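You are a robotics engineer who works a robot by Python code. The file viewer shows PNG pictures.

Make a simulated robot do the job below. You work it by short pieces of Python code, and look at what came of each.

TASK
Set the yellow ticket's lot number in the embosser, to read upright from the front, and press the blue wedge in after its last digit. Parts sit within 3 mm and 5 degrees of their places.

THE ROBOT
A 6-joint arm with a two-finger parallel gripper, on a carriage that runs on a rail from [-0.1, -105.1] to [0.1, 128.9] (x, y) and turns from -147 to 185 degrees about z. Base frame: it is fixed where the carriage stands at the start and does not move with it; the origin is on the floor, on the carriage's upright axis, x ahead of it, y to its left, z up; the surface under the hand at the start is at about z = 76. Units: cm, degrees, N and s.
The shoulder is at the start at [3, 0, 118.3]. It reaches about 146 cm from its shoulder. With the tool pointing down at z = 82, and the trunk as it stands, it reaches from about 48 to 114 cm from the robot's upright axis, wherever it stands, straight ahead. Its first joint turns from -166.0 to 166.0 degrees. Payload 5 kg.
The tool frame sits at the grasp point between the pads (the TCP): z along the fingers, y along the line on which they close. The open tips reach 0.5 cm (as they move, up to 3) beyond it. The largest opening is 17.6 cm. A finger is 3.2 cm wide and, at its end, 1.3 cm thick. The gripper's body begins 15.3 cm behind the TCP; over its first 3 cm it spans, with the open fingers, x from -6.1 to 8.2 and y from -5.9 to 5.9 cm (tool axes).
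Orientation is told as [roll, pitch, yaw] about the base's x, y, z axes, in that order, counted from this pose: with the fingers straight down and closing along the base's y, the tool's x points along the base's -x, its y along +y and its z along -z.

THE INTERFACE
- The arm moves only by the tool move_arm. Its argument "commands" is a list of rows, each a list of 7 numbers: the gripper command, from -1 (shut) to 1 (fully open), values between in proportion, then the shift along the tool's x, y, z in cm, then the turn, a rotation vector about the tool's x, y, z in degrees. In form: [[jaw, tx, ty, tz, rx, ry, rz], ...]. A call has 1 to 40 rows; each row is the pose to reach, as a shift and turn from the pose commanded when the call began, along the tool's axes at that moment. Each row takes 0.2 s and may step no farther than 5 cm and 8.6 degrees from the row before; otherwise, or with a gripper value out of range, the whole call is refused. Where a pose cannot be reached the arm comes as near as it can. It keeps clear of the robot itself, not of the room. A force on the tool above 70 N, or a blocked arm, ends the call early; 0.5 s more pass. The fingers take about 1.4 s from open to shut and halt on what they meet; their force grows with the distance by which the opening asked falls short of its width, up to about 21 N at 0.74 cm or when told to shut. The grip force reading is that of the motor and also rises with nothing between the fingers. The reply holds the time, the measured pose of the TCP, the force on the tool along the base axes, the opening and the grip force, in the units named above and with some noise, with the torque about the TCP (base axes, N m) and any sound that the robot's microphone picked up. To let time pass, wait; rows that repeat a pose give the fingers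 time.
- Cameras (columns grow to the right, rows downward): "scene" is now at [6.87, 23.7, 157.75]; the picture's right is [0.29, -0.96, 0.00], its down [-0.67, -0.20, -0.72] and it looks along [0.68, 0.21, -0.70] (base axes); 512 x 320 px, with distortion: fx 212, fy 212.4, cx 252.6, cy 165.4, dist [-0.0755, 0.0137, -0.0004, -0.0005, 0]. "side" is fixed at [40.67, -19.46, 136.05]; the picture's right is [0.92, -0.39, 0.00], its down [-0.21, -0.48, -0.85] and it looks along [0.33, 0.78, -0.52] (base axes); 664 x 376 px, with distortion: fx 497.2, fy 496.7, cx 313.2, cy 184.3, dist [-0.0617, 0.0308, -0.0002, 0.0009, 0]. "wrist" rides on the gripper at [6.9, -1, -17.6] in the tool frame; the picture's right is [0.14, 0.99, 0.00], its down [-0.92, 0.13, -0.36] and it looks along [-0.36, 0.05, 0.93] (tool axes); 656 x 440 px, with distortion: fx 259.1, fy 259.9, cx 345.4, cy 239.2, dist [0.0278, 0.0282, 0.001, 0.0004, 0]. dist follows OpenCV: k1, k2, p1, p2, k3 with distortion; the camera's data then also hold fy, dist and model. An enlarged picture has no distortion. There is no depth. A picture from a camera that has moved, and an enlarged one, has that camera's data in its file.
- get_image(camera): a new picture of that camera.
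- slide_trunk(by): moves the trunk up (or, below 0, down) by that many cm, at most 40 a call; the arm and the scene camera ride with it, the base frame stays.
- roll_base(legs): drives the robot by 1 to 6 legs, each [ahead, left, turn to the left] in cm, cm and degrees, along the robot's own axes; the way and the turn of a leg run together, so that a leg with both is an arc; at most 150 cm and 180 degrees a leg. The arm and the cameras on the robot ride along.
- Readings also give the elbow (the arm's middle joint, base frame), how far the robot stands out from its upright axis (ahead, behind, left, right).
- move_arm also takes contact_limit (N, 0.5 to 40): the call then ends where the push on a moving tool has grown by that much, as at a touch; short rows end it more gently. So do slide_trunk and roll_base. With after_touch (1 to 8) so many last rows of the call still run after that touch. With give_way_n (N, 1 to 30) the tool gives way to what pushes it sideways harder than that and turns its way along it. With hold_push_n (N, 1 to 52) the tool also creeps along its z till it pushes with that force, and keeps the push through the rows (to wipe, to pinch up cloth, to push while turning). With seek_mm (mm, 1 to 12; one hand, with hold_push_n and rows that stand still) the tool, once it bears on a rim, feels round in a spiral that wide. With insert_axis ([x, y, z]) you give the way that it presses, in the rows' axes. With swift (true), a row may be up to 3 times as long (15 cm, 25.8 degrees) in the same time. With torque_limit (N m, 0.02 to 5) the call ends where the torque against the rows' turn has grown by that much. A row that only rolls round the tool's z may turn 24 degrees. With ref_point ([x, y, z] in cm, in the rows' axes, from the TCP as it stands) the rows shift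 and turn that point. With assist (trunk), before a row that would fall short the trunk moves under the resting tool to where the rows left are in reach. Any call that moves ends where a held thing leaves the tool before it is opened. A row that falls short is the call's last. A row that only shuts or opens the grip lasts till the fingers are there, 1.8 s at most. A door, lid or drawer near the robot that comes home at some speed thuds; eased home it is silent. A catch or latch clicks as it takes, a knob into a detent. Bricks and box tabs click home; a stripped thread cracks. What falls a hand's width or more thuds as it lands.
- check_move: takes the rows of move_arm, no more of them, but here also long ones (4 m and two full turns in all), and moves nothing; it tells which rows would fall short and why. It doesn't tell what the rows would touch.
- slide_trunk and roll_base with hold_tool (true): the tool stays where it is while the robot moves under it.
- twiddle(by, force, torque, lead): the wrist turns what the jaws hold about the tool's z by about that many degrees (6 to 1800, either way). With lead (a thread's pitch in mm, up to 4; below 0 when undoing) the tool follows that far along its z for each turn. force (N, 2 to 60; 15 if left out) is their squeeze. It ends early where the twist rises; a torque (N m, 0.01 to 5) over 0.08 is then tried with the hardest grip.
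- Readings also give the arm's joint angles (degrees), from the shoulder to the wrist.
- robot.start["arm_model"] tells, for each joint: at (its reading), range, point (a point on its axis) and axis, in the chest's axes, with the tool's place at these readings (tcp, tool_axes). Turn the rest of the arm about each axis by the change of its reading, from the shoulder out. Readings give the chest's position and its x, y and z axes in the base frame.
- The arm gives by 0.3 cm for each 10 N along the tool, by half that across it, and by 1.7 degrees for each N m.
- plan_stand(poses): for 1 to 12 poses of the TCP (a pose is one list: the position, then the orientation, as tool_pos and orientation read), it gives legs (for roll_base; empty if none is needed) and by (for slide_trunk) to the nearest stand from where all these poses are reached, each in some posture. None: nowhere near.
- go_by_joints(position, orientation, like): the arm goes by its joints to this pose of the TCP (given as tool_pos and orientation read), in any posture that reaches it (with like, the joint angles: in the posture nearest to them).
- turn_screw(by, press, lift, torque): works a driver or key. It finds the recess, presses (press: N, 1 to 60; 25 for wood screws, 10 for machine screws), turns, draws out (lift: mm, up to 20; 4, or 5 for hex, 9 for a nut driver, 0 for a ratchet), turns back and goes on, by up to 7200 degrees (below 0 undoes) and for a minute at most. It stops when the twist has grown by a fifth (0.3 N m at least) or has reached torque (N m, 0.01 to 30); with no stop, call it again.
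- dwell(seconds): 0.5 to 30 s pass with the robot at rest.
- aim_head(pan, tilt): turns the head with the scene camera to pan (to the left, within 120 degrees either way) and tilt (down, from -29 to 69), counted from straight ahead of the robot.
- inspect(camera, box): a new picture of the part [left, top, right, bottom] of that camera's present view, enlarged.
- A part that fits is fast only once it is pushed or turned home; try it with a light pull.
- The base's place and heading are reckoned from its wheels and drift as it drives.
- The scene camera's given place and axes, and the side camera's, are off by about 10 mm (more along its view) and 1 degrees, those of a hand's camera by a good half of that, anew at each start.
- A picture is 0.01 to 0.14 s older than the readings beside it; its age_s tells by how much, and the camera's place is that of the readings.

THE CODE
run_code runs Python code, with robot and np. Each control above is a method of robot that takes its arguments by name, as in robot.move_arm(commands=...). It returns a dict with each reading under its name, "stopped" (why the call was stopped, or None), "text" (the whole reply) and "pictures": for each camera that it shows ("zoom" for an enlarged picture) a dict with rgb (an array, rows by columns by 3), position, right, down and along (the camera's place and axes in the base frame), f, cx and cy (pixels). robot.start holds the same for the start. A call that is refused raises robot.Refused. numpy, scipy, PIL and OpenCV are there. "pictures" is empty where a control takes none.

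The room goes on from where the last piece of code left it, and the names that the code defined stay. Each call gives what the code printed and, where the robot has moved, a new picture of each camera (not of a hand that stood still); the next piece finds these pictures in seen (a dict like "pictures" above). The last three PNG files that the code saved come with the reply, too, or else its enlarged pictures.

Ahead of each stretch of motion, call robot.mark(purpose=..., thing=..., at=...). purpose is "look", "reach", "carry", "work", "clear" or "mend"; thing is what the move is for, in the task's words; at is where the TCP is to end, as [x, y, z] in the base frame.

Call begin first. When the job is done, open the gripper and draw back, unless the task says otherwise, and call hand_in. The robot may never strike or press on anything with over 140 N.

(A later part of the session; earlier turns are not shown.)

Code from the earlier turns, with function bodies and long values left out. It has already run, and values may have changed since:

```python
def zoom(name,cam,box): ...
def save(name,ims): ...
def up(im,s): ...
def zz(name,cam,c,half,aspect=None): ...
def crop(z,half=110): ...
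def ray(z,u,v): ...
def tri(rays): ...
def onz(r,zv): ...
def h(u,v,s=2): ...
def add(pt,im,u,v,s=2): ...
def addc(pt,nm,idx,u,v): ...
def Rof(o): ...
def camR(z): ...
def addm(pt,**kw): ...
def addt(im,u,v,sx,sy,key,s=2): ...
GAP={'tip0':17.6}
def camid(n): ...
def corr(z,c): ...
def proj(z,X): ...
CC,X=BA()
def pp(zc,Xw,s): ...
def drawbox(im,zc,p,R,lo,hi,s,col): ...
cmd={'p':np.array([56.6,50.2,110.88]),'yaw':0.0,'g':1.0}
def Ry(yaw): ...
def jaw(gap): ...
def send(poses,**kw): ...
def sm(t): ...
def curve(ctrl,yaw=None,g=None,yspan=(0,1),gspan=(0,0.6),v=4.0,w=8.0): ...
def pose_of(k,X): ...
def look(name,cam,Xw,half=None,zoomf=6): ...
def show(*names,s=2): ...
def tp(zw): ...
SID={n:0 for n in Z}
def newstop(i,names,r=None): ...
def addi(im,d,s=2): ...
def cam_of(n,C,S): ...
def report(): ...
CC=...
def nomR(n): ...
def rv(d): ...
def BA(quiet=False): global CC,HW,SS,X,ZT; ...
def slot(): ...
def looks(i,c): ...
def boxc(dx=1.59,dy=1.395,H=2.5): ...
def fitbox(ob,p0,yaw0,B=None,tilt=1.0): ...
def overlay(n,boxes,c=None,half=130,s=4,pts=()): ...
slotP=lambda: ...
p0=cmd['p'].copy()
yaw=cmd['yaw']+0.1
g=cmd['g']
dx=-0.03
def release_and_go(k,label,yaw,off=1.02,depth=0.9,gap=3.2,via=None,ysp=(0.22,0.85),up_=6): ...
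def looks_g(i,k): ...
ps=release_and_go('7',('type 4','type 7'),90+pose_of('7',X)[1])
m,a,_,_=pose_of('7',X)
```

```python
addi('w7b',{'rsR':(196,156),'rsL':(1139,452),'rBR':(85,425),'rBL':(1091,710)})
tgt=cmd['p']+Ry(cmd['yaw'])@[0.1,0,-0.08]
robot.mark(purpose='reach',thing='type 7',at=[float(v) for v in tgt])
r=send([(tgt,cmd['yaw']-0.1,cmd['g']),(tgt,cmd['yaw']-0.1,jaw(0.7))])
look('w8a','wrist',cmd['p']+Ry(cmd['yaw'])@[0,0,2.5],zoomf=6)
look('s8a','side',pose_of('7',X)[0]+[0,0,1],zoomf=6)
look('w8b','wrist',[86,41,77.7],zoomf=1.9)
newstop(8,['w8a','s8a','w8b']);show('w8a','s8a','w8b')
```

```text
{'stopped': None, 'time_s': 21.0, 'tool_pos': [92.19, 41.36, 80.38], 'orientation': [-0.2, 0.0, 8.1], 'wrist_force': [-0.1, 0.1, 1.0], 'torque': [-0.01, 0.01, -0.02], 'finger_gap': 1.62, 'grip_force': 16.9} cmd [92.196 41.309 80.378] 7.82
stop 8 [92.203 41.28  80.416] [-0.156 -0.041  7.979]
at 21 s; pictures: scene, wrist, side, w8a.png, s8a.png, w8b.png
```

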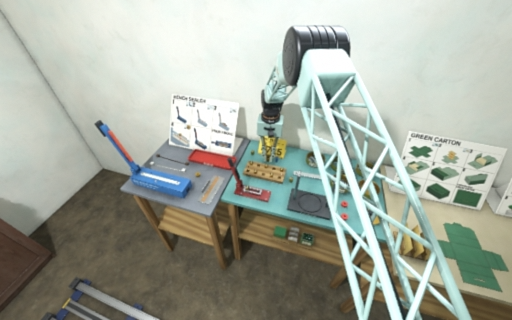

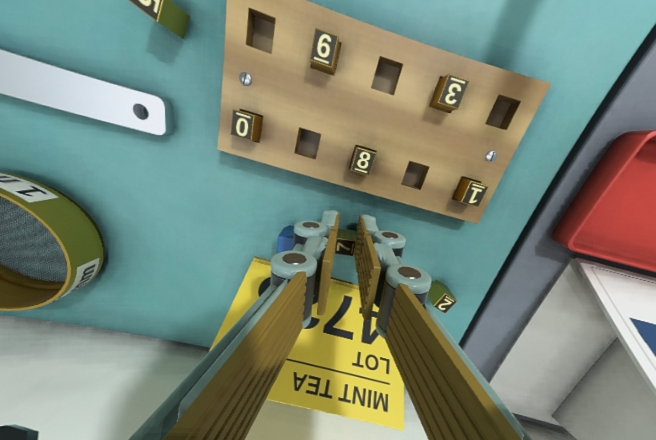

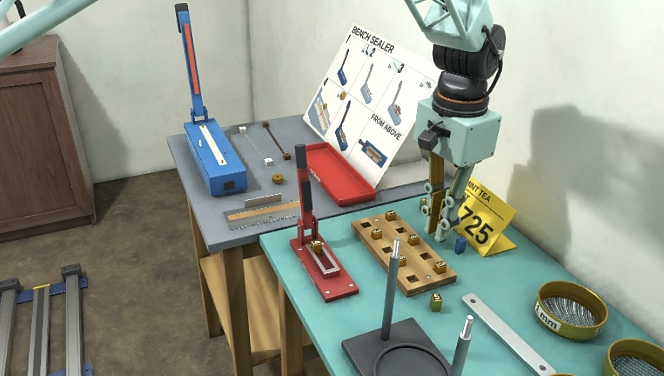

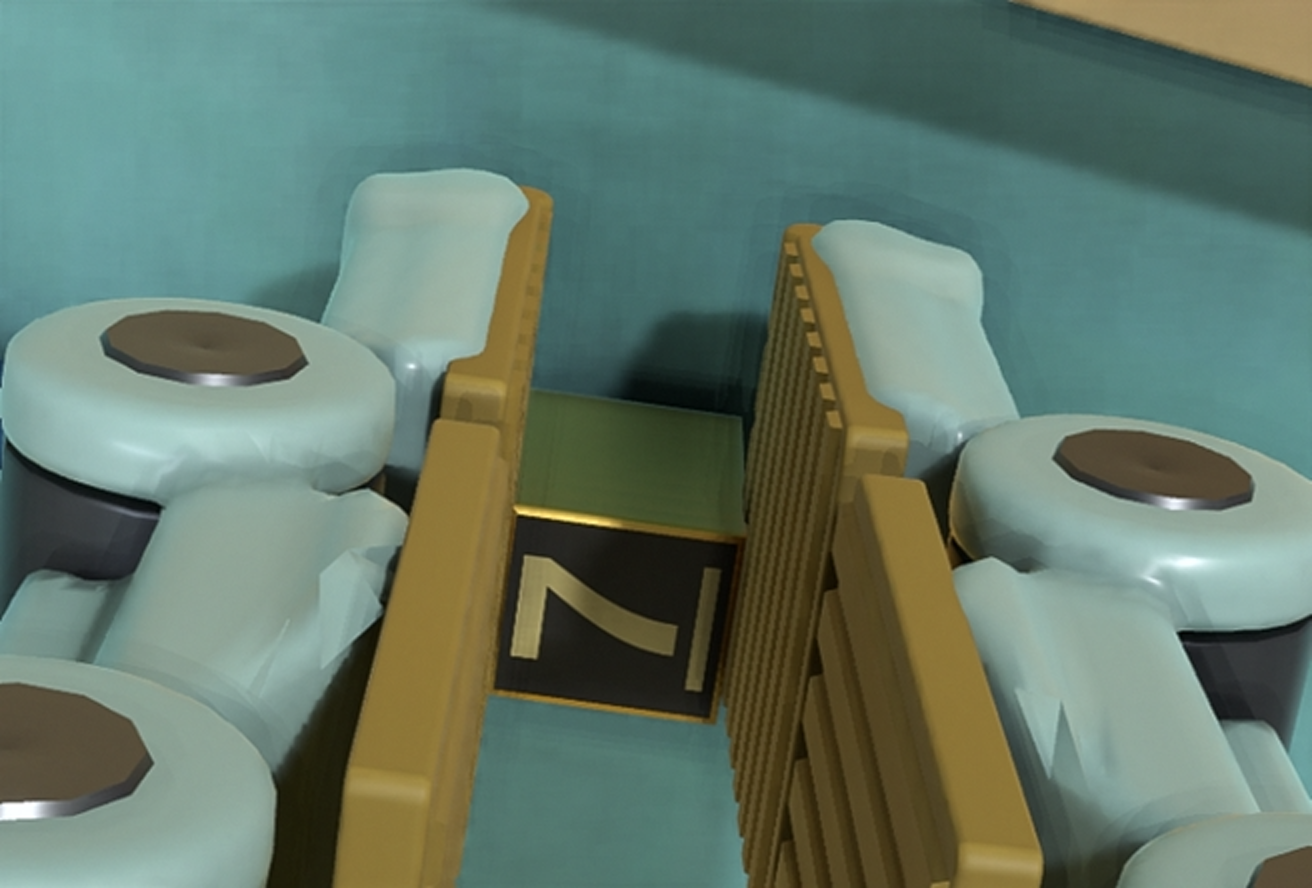

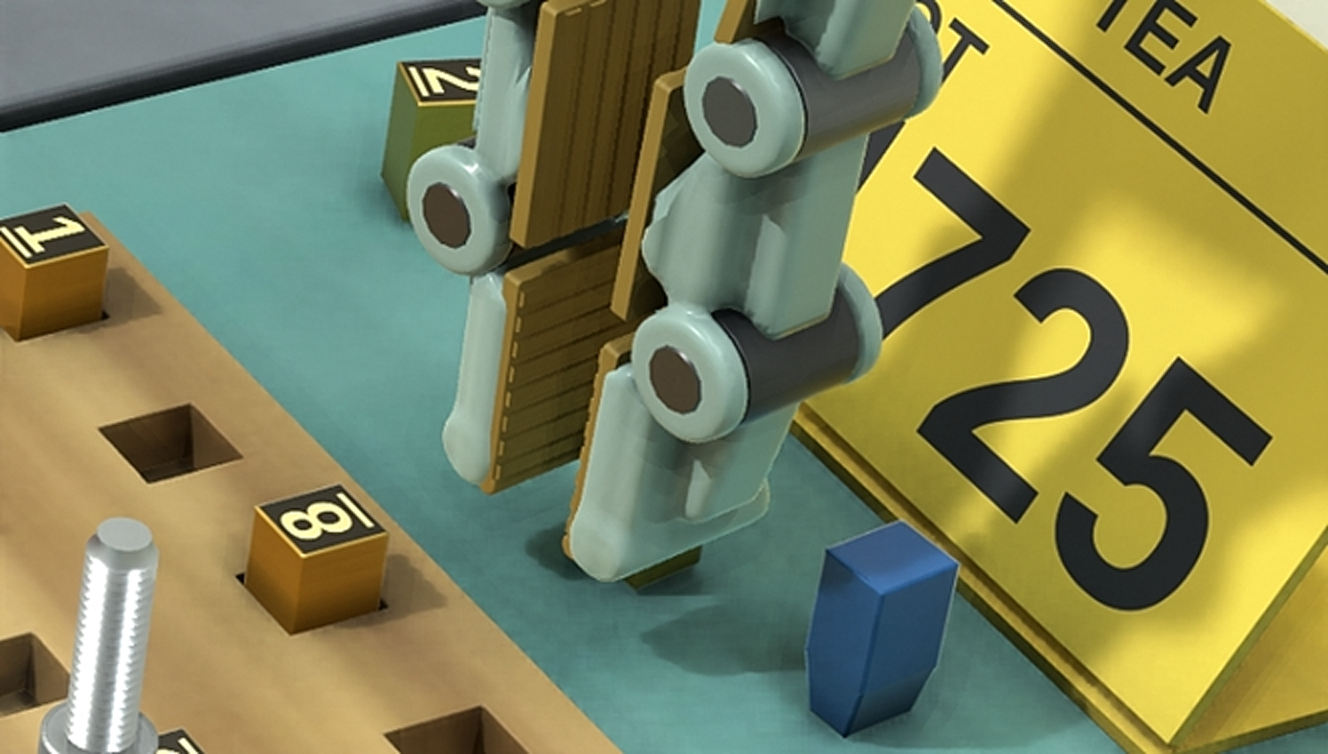

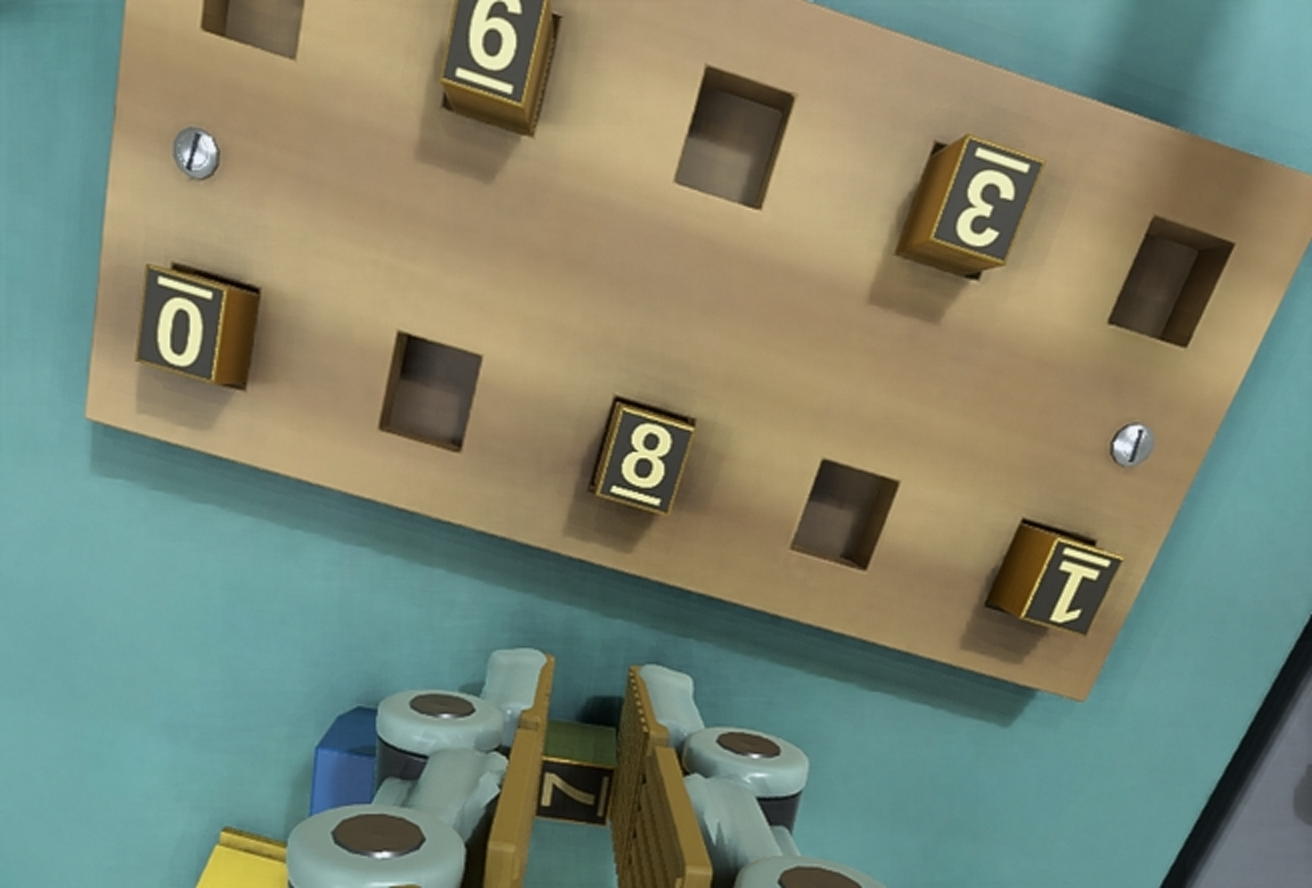

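```python
addi('w8b',{'rsR':(196,153),'rsL':(1132,444),'rBR':(86,418),'rBL':(1084,701)})
BA(True)
x,R=fitbox({'w8a':{2:(514,505),1:(746,537),0:(716,723),3:(489,695),5:(742,417)}},[93.3,41.46,pose_of('7',X)[0][2]],-82,tilt=0.5)
held=SS[8][1].T@(onz(ray(cam_of('w8a',CC,SS),*proj(cam_of('w8a',CC,SS),x[:3])),pose_of('7',X)[0][2])-SS[8][0]);print(held)
def carry(label,held,yc,H=2.5,via=None,ysp=(0.15,0.85),clear=0.4,up_=7):
    L,ey,Ln,Wd,sy,ztop=slot();yaw=90+sy+0.15
    c=L+ey*(yc-L[1]);c[2]=ztop+clear+H
    tgt=c-Ry(yaw)@held;tgt[0]-=0.02
    p0=cmd['p'].copy()
    ps=curve([p0+[0,0,up_],p0+[0,0,up_+1]]+(via or [])+[tgt+[0,-0.8,4.5],tgt+[0,-0.3,3.5],tgt],yaw=yaw,yspan=ysp,v=3.2,w=8.2)
    for p in ps: print(p[0],round(p[1],1))
    robot.mark(purpose='carry',thing=label,at=[float(v) for v in tgt])
    return ps
ps=carry('type 7',held,43.99)
assert all(p[0][2]>84.4 for p in ps if 70<p[0][0]<90.5)
r=send(ps)
looks(9,[68.77,43.5,79])
```

```text
cost 91.2 595 {'w': array([-0.028, -0.152,  0.105,  0.123, -0.384,  0.325]), 's': array([-0.577,  0.432,  0.556, -0.037,  0.206, -0.423]), 'c': array([ 0.515,  0.304,  1.255,  0.227, -0.481, -0.114])} 1.574 {'tip0': 0.47, 'tip1': 2.96, 'tip2': 2.72, 'tip3': 2.9, 'tip3b': 2.91}
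7 [92.347 41.322 80.33 ] [-0.116  0.014  8.035] [-0.001 -0.031 -0.044  0.003  0.029  0.035]
8 [92.231 41.29  80.455] [-0.165 -0.019  8.011] [ 0.028  0.009  0.04  -0.013  0.02   0.032]
[(('tkR', 'c_lev'), 2.8), (('4n_0', 'c2a'), -2.5), (('4n_2', 'c2a'), 3.1)]
top [93.331 41.44  78.3  ] rpy [  0.122   0.601 -82.198] foot [93.332 41.467 75.8  ] maxres 1.2
[-1.072 -0.002  2.068]
[92.196 41.309 80.654] 7.8
[92.188 41.309 81.48 ] 7.8
[92.084 41.313 82.853] 8.3
[91.427 41.337 84.647] 12.6
[89.63  41.406 86.075] 20.5
[87.408 41.497 86.793] 28.6
[85.099 41.597 87.166] 36.7
[82.768 41.703 87.35 ] 44.9
[80.43  41.818 87.407] 53.0
[78.092 41.942 87.36 ] 61.1
[75.76  42.078 87.209] 69.2
[73.441 42.233 86.926] 77.4
[71.182 42.418 86.422] 85.2
[69.472 42.624 85.582] 89.6
[68.786 42.805 84.434] 90.0
[68.718 42.893 83.616] 90.0
[68.717 42.918 83.342] 90.0
{'stopped': None, 'time_s': 24.9, 'tool_pos': [68.75, 42.95, 83.44], 'orientation': [0.1, 0.0, 89.9], 'wrist_force': [0.5, 0.0, 0.2], 'torque': [0.05, -0.06, 0.02], 'finger_gap': 1.62, 'grip_force': 17.2} cmd [68.717 42.918 83.342] 90.03
stop 9 [68.719 42.927 83.382] [ 0.062  0.044 89.902]
at 25 s; pictures: scene, wrist, side, w9a.png, s9a.png, w9b.png
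```

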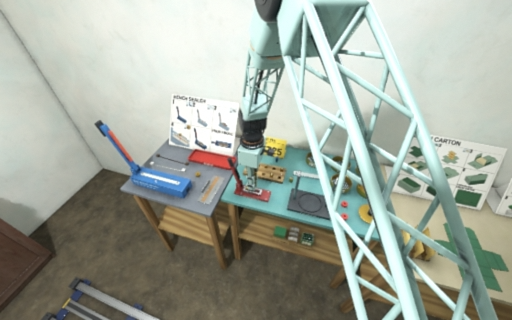

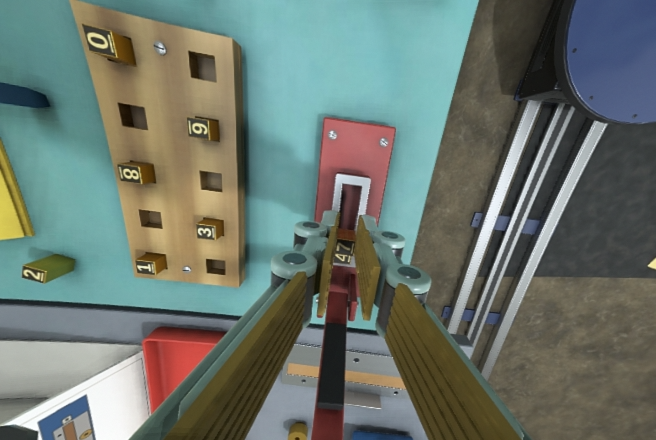

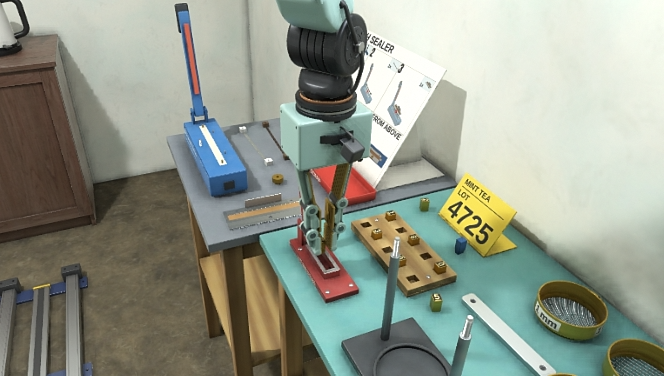

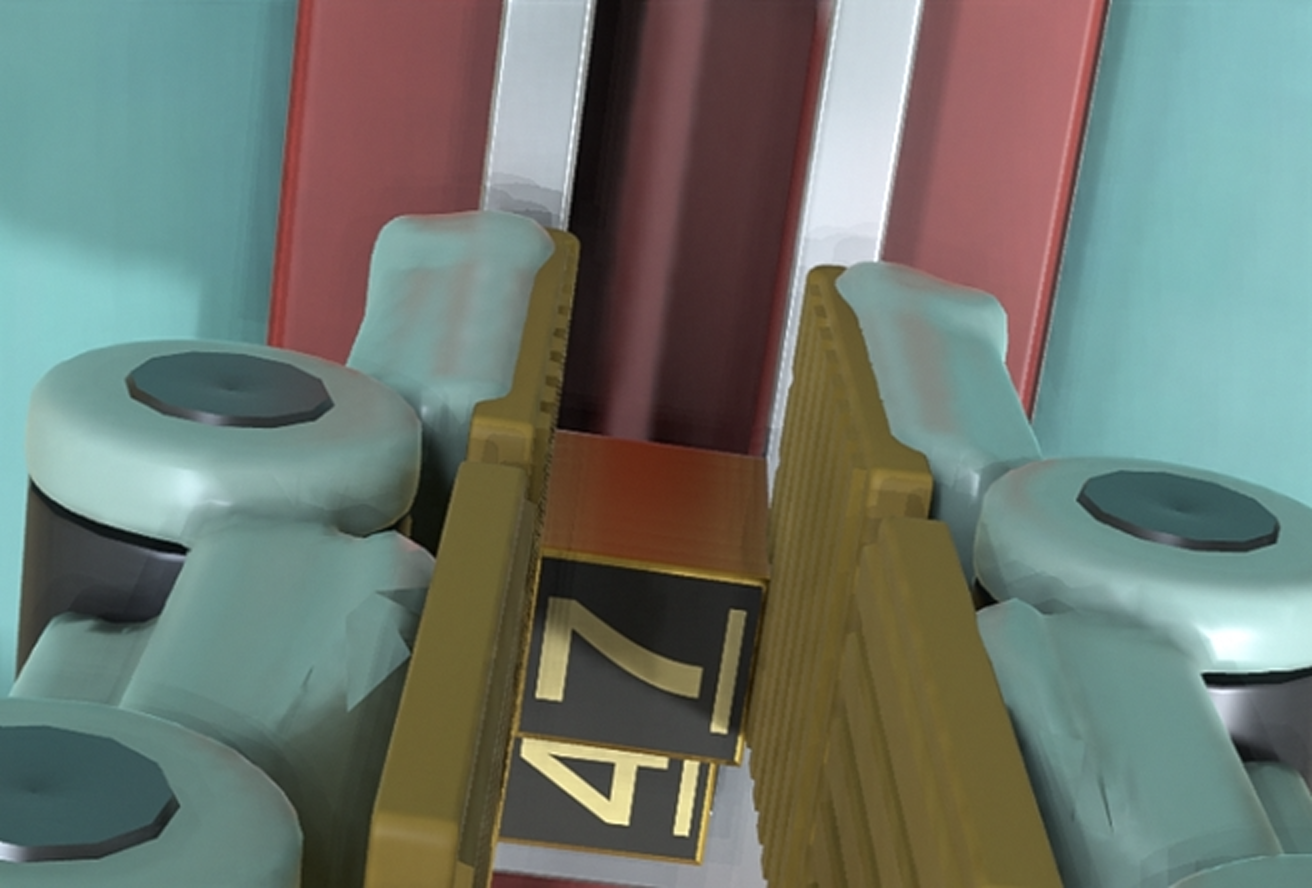

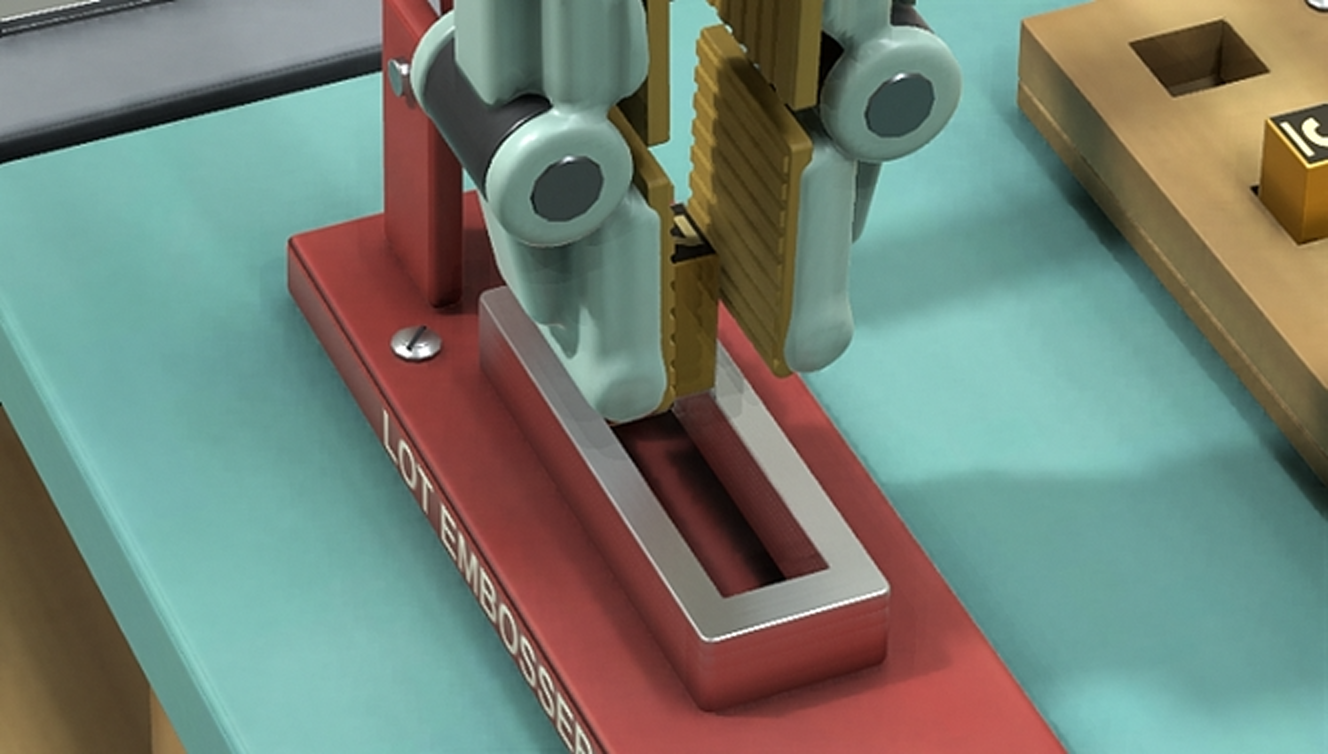

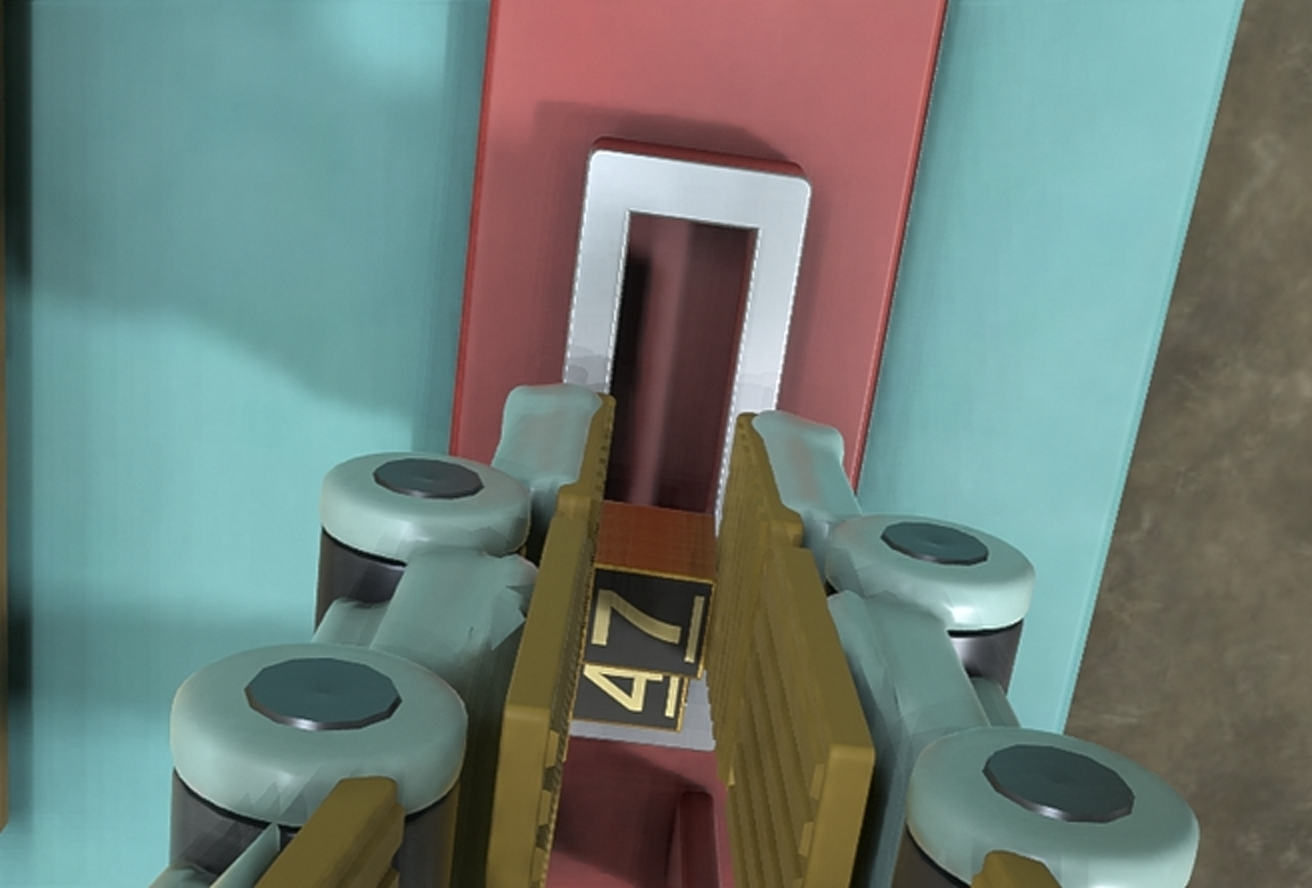

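```python
addi('w9b',{'iBR':(628,210),'iFR':(759,229)})
BA(True)
def wz(n,uv,zv): return onz(ray(cam_of(n,CC,SS),*h(*uv)),zv)
ztop=slot()[5]
for uv in [(594,2),(569,228),(833,2),(767,452)]: print('edge',wz('w9a',uv,ztop))
p,R=SS[9];top=p+R@held;print('pred',top)
x,Rb=fitbox({'w9a':{2:(540,548),1:(770,579),0:(740,766),3:(515,733),5:(767,459)}},top,0,tilt=0.5)
print('foot front',wz('w9a',(767,459),top[2]-2.5),'top corners',[wz('w9a',uv,top[2]) for uv in [(540,548),(770,579),(740,766)]])
print('4 corner',wz('w9a',(702,864),79.46))
bx=[(x[:3]+boxc()@Rb.T,(0,255,0)),(slotP(),(0,255,255))]
save('ov.png',[overlay('s9a',bx,half=90),overlay('w9a',bx,half=120)])
```

```text
cost 92.1 605 {'w': array([-0.027, -0.152,  0.104,  0.123, -0.385,  0.332]), 's': array([-0.596,  0.423,  0.573, -0.038,  0.217, -0.418]), 'c': array([ 0.499,  0.301,  1.269,  0.227, -0.476, -0.106])} 1.575 {'tip0': 0.47, 'tip1': 2.96, 'tip2': 2.72, 'tip3': 2.9, 'tip3b': 2.91}
8 [92.23  41.293 80.457] [-0.164 -0.018  8.009] [ 0.026  0.013  0.042 -0.011  0.021  0.03 ]
9 [68.716 42.893 83.37 ] [ 0.06   0.049 89.914] [-0.003 -0.033 -0.011 -0.005 -0.002  0.012]
[(('tkR', 'c_lev'), 2.8), (('4n_0', 'c2a'), -2.5), (('4n_2', 'c2a'), 3.1)]
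edge [69.569 40.153 78.38 ]
edge [69.543 41.838 78.38 ]
edge [67.864 39.927 78.38 ]
edge [67.839 43.378 78.38 ]
pred [68.718 43.964 81.302]
top [68.702 44.049 81.093] rpy [-0.064  0.777 -0.645] foot [68.668 44.046 78.593] maxres 1.6
foot front [67.866 43.29  78.802] top corners [array([69.49 , 43.263, 81.302]), array([67.934, 43.281, 81.302]), array([67.938, 44.672, 81.302])]
4 corner [67.94  46.357 79.46 ]
at 25 s; pictures: ov.png
```

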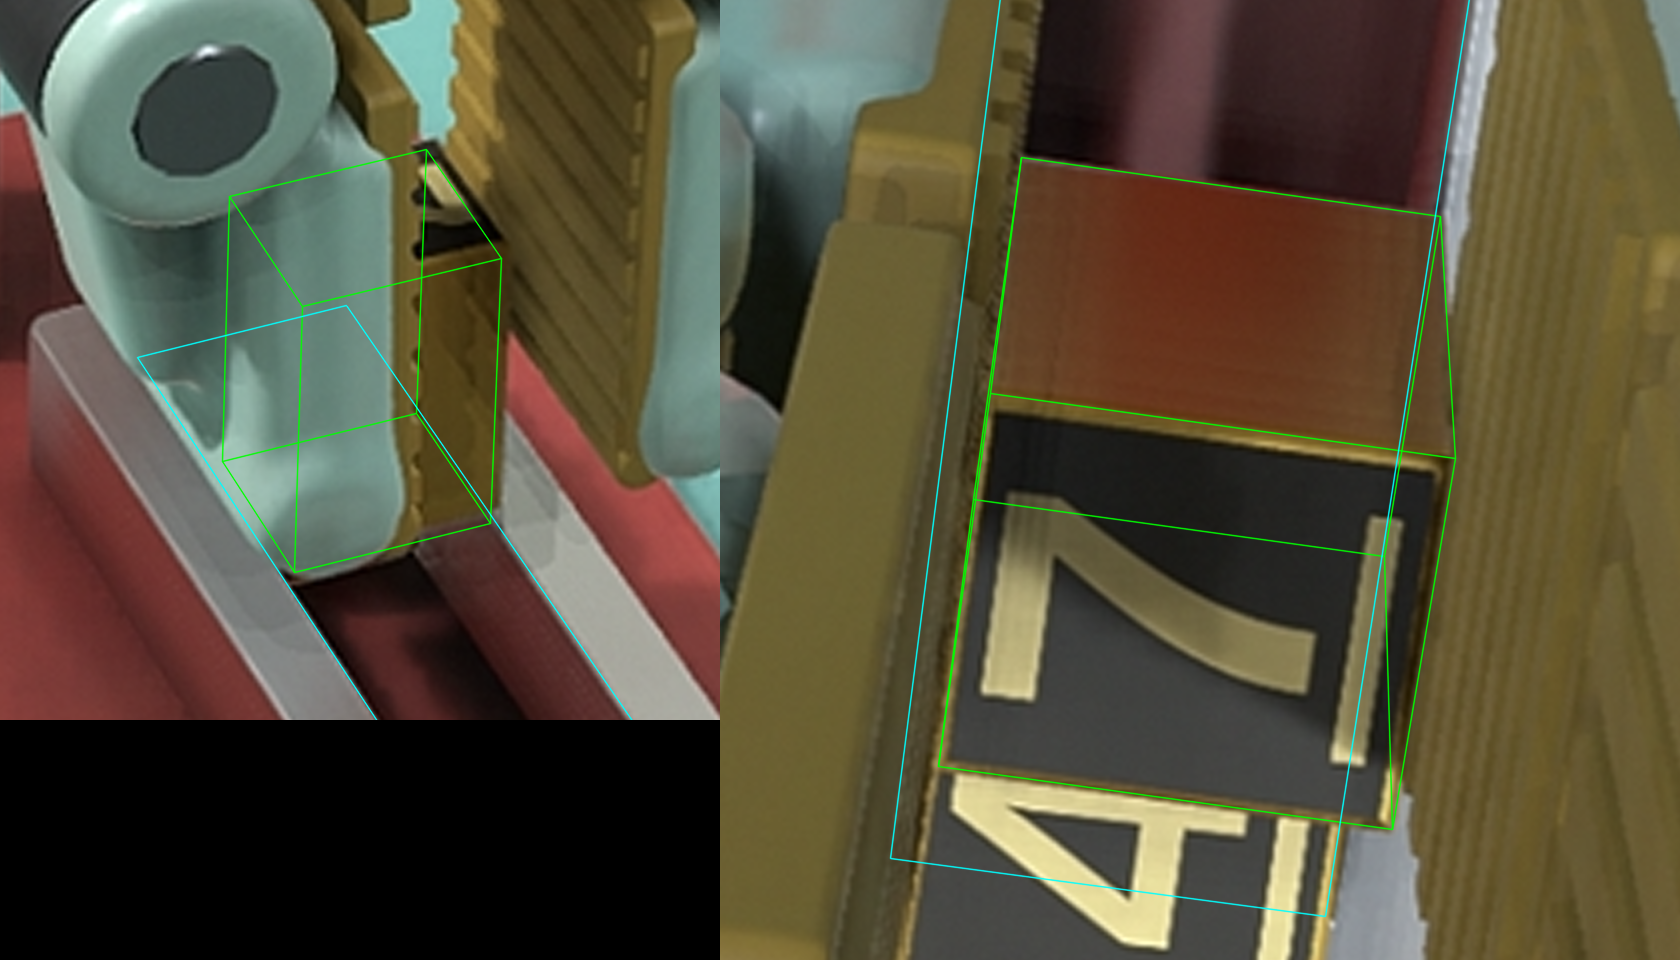

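```python
def insert(label,dx,dy,dz,dyaw=0.0,lim=6):
    p0=cmd['p'].copy();yaw=cmd['yaw']+dyaw;g=cmd['g']
    ps=[(p0+[dx,a*dy,b*dz],yaw,g) for a,b in [(0,0.08),(0,0.28),(0.1,0.52),(0.55,0.74),(0.9,0.91),(1,1)]]
    robot.mark(purpose='carry',thing=label,at=[float(v) for v in ps[-1][0]])
    return send(ps,contact_limit=lim)
r=insert('type 7',0.06,0.28,-1.86,0.3)
looks(10,[68.77,43.5,79])
```

```text
{'stopped': None, 'time_s': 26.4, 'tool_pos': [68.64, 43.1, 81.69], 'orientation': [-0.2, 0.0, 90.4], 'wrist_force': [-1.0, -0.9, 5.1], 'torque': [0.05, 0.08, 0.01], 'finger_gap': 1.62, 'grip_force': 16.8} cmd [68.777 43.198 81.482] 90.33
stop 10 [68.749 43.135 81.64 ] [-0.088 -0.06  90.346]
at 26 s; pictures: scene, wrist, side, w10a.png, s10a.png, w10b.png
```

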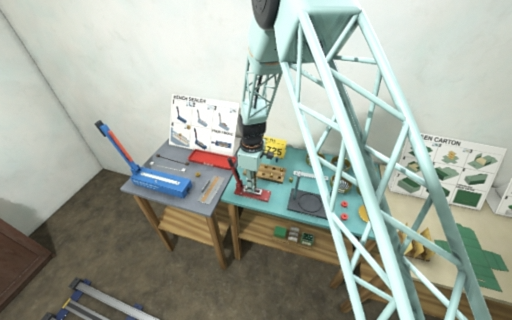

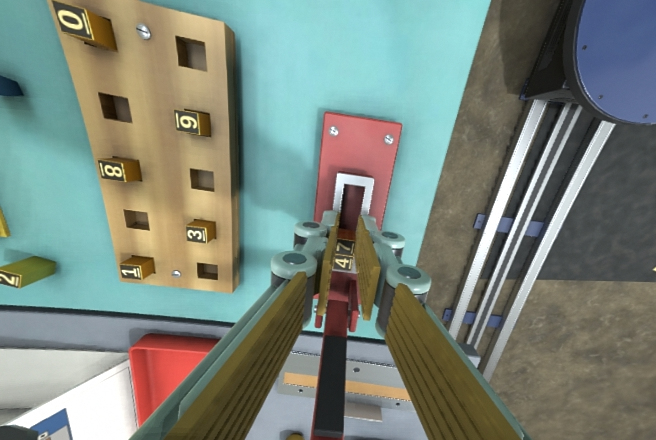

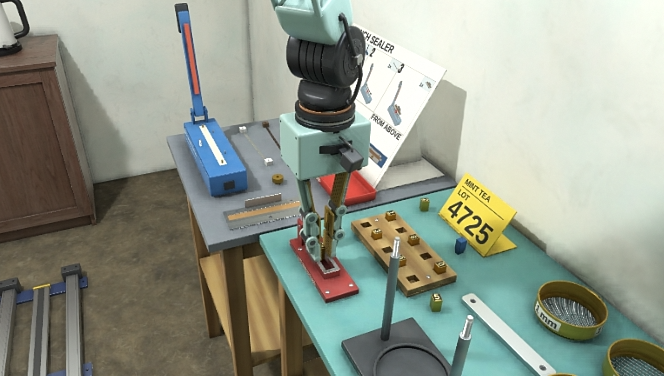

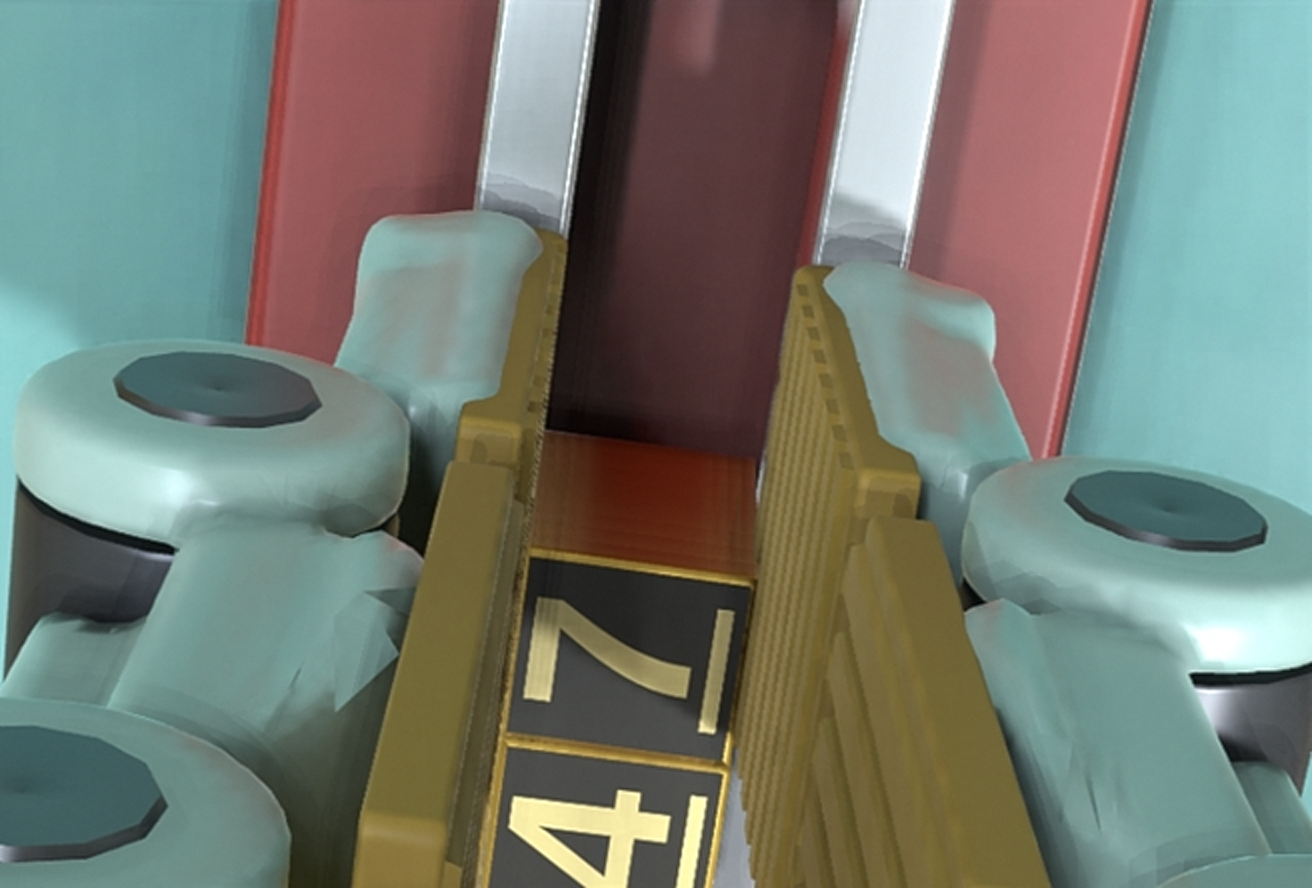

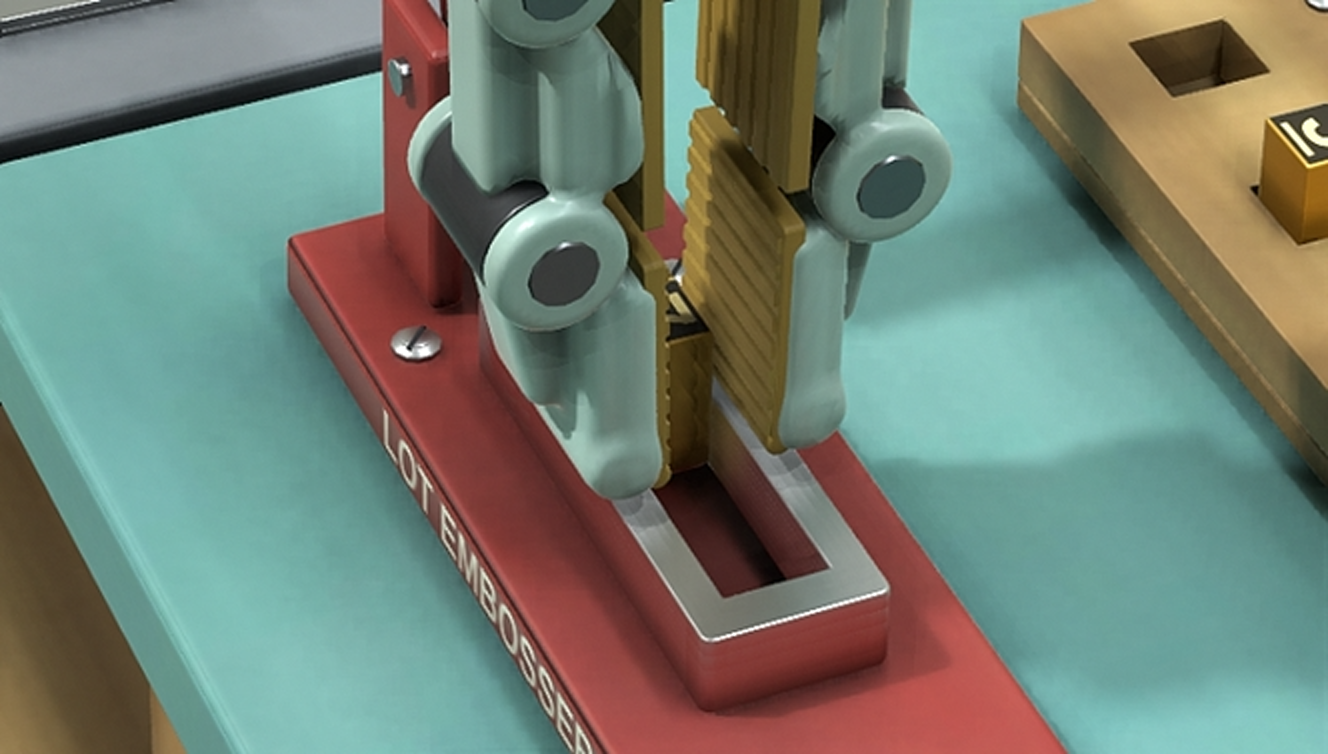

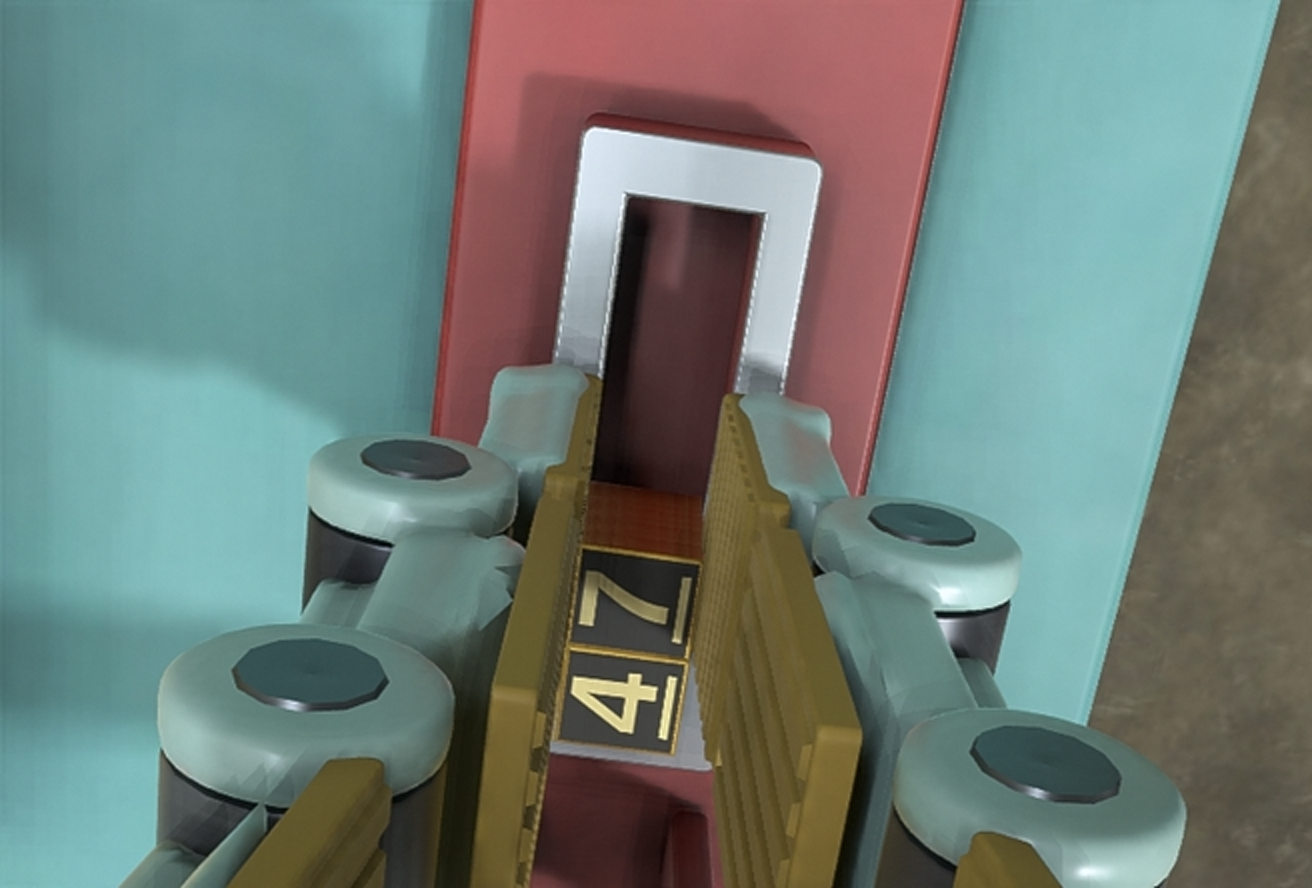

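```python
def release_and_go(k,label,yaw,off=1.08,depth=0.78,gap=3.2,via=None,ysp=(0.22,0.85),up_=6):
    m=pose_of(k,X)[0]
    tgt=m+Ry(yaw)@[off,0,0];tgt[2]=m[2]-depth+2.83
    p0=cmd['p']+[0,0,0.16]
    robot.mark(purpose='clear',thing=label[0],at=[float(v) for v in p0])
    send([(p0,cmd['yaw'],jaw(gap))])
    ctrl=[p0+[0,0,up_],p0+[0,-0.5,up_+1]]+(via or [])+[tgt+[0,0,up_+2],tgt+[0,0,up_],tgt]
    ps=curve(ctrl,yaw=yaw,yspan=ysp,v=3.2,w=8.2)
    for p in ps: print(p[0],round(p[1],1))
    robot.mark(purpose='reach',thing=label[1],at=[float(v) for v in tgt])
    return ps
ps=release_and_go('2',('type 7','type 2'),90+pose_of('2',X)[1])
assert all(p[0][2]>83.3 for p in ps if 70<p[0][0]<94.5)
r=send(ps)
looks_g(11,'2')
```

```text
{'stopped': None, 'time_s': 27.1, 'tool_pos': [68.7, 43.17, 81.6], 'orientation': [0.2, 0.0, 90.4], 'wrist_force': [0.2, 0.1, 0.4], 'torque': [0.01, -0.02, -0.02], 'finger_gap': 3.24, 'grip_force': 0.1} cmd [68.777 43.198 81.642] 90.33
[68.778 43.197 82.059] 90.3
[68.834 43.197 83.308] 90.3
[69.563 43.333 85.222] 90.3
[71.958 43.902 86.668] 89.9
[74.92  44.658 87.307] 88.0
[77.932 45.451 87.576] 85.7
[80.952 46.26  87.634] 83.4
[83.968 47.079 87.525] 81.1
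[86.971 47.901 87.244] 78.7
[89.943 48.722 86.729] 76.4
[92.814 49.521 85.799] 74.1
[95.003 50.135 84.071] 72.1
[95.634 50.313 82.115] 71.7
[95.687 50.328 80.866] 71.7
[95.687 50.328 80.449] 71.7
{'stopped': None, 'time_s': 30.5, 'tool_pos': [95.6, 50.13, 80.48], 'orientation': [0.0, -0.3, 71.5], 'wrist_force': [0.7, -0.3, -0.4], 'torque': [-0.05, 0.01, 0.01], 'finger_gap': 3.24, 'grip_force': 0.0} cmd [95.687 50.328 80.449] 71.67
stop 11 [95.662 50.247 80.497] [ 0.049 -0.187 71.551]
at 30 s; pictures: scene, wrist, side, w11a.png, s11a.png, s11b.png
```

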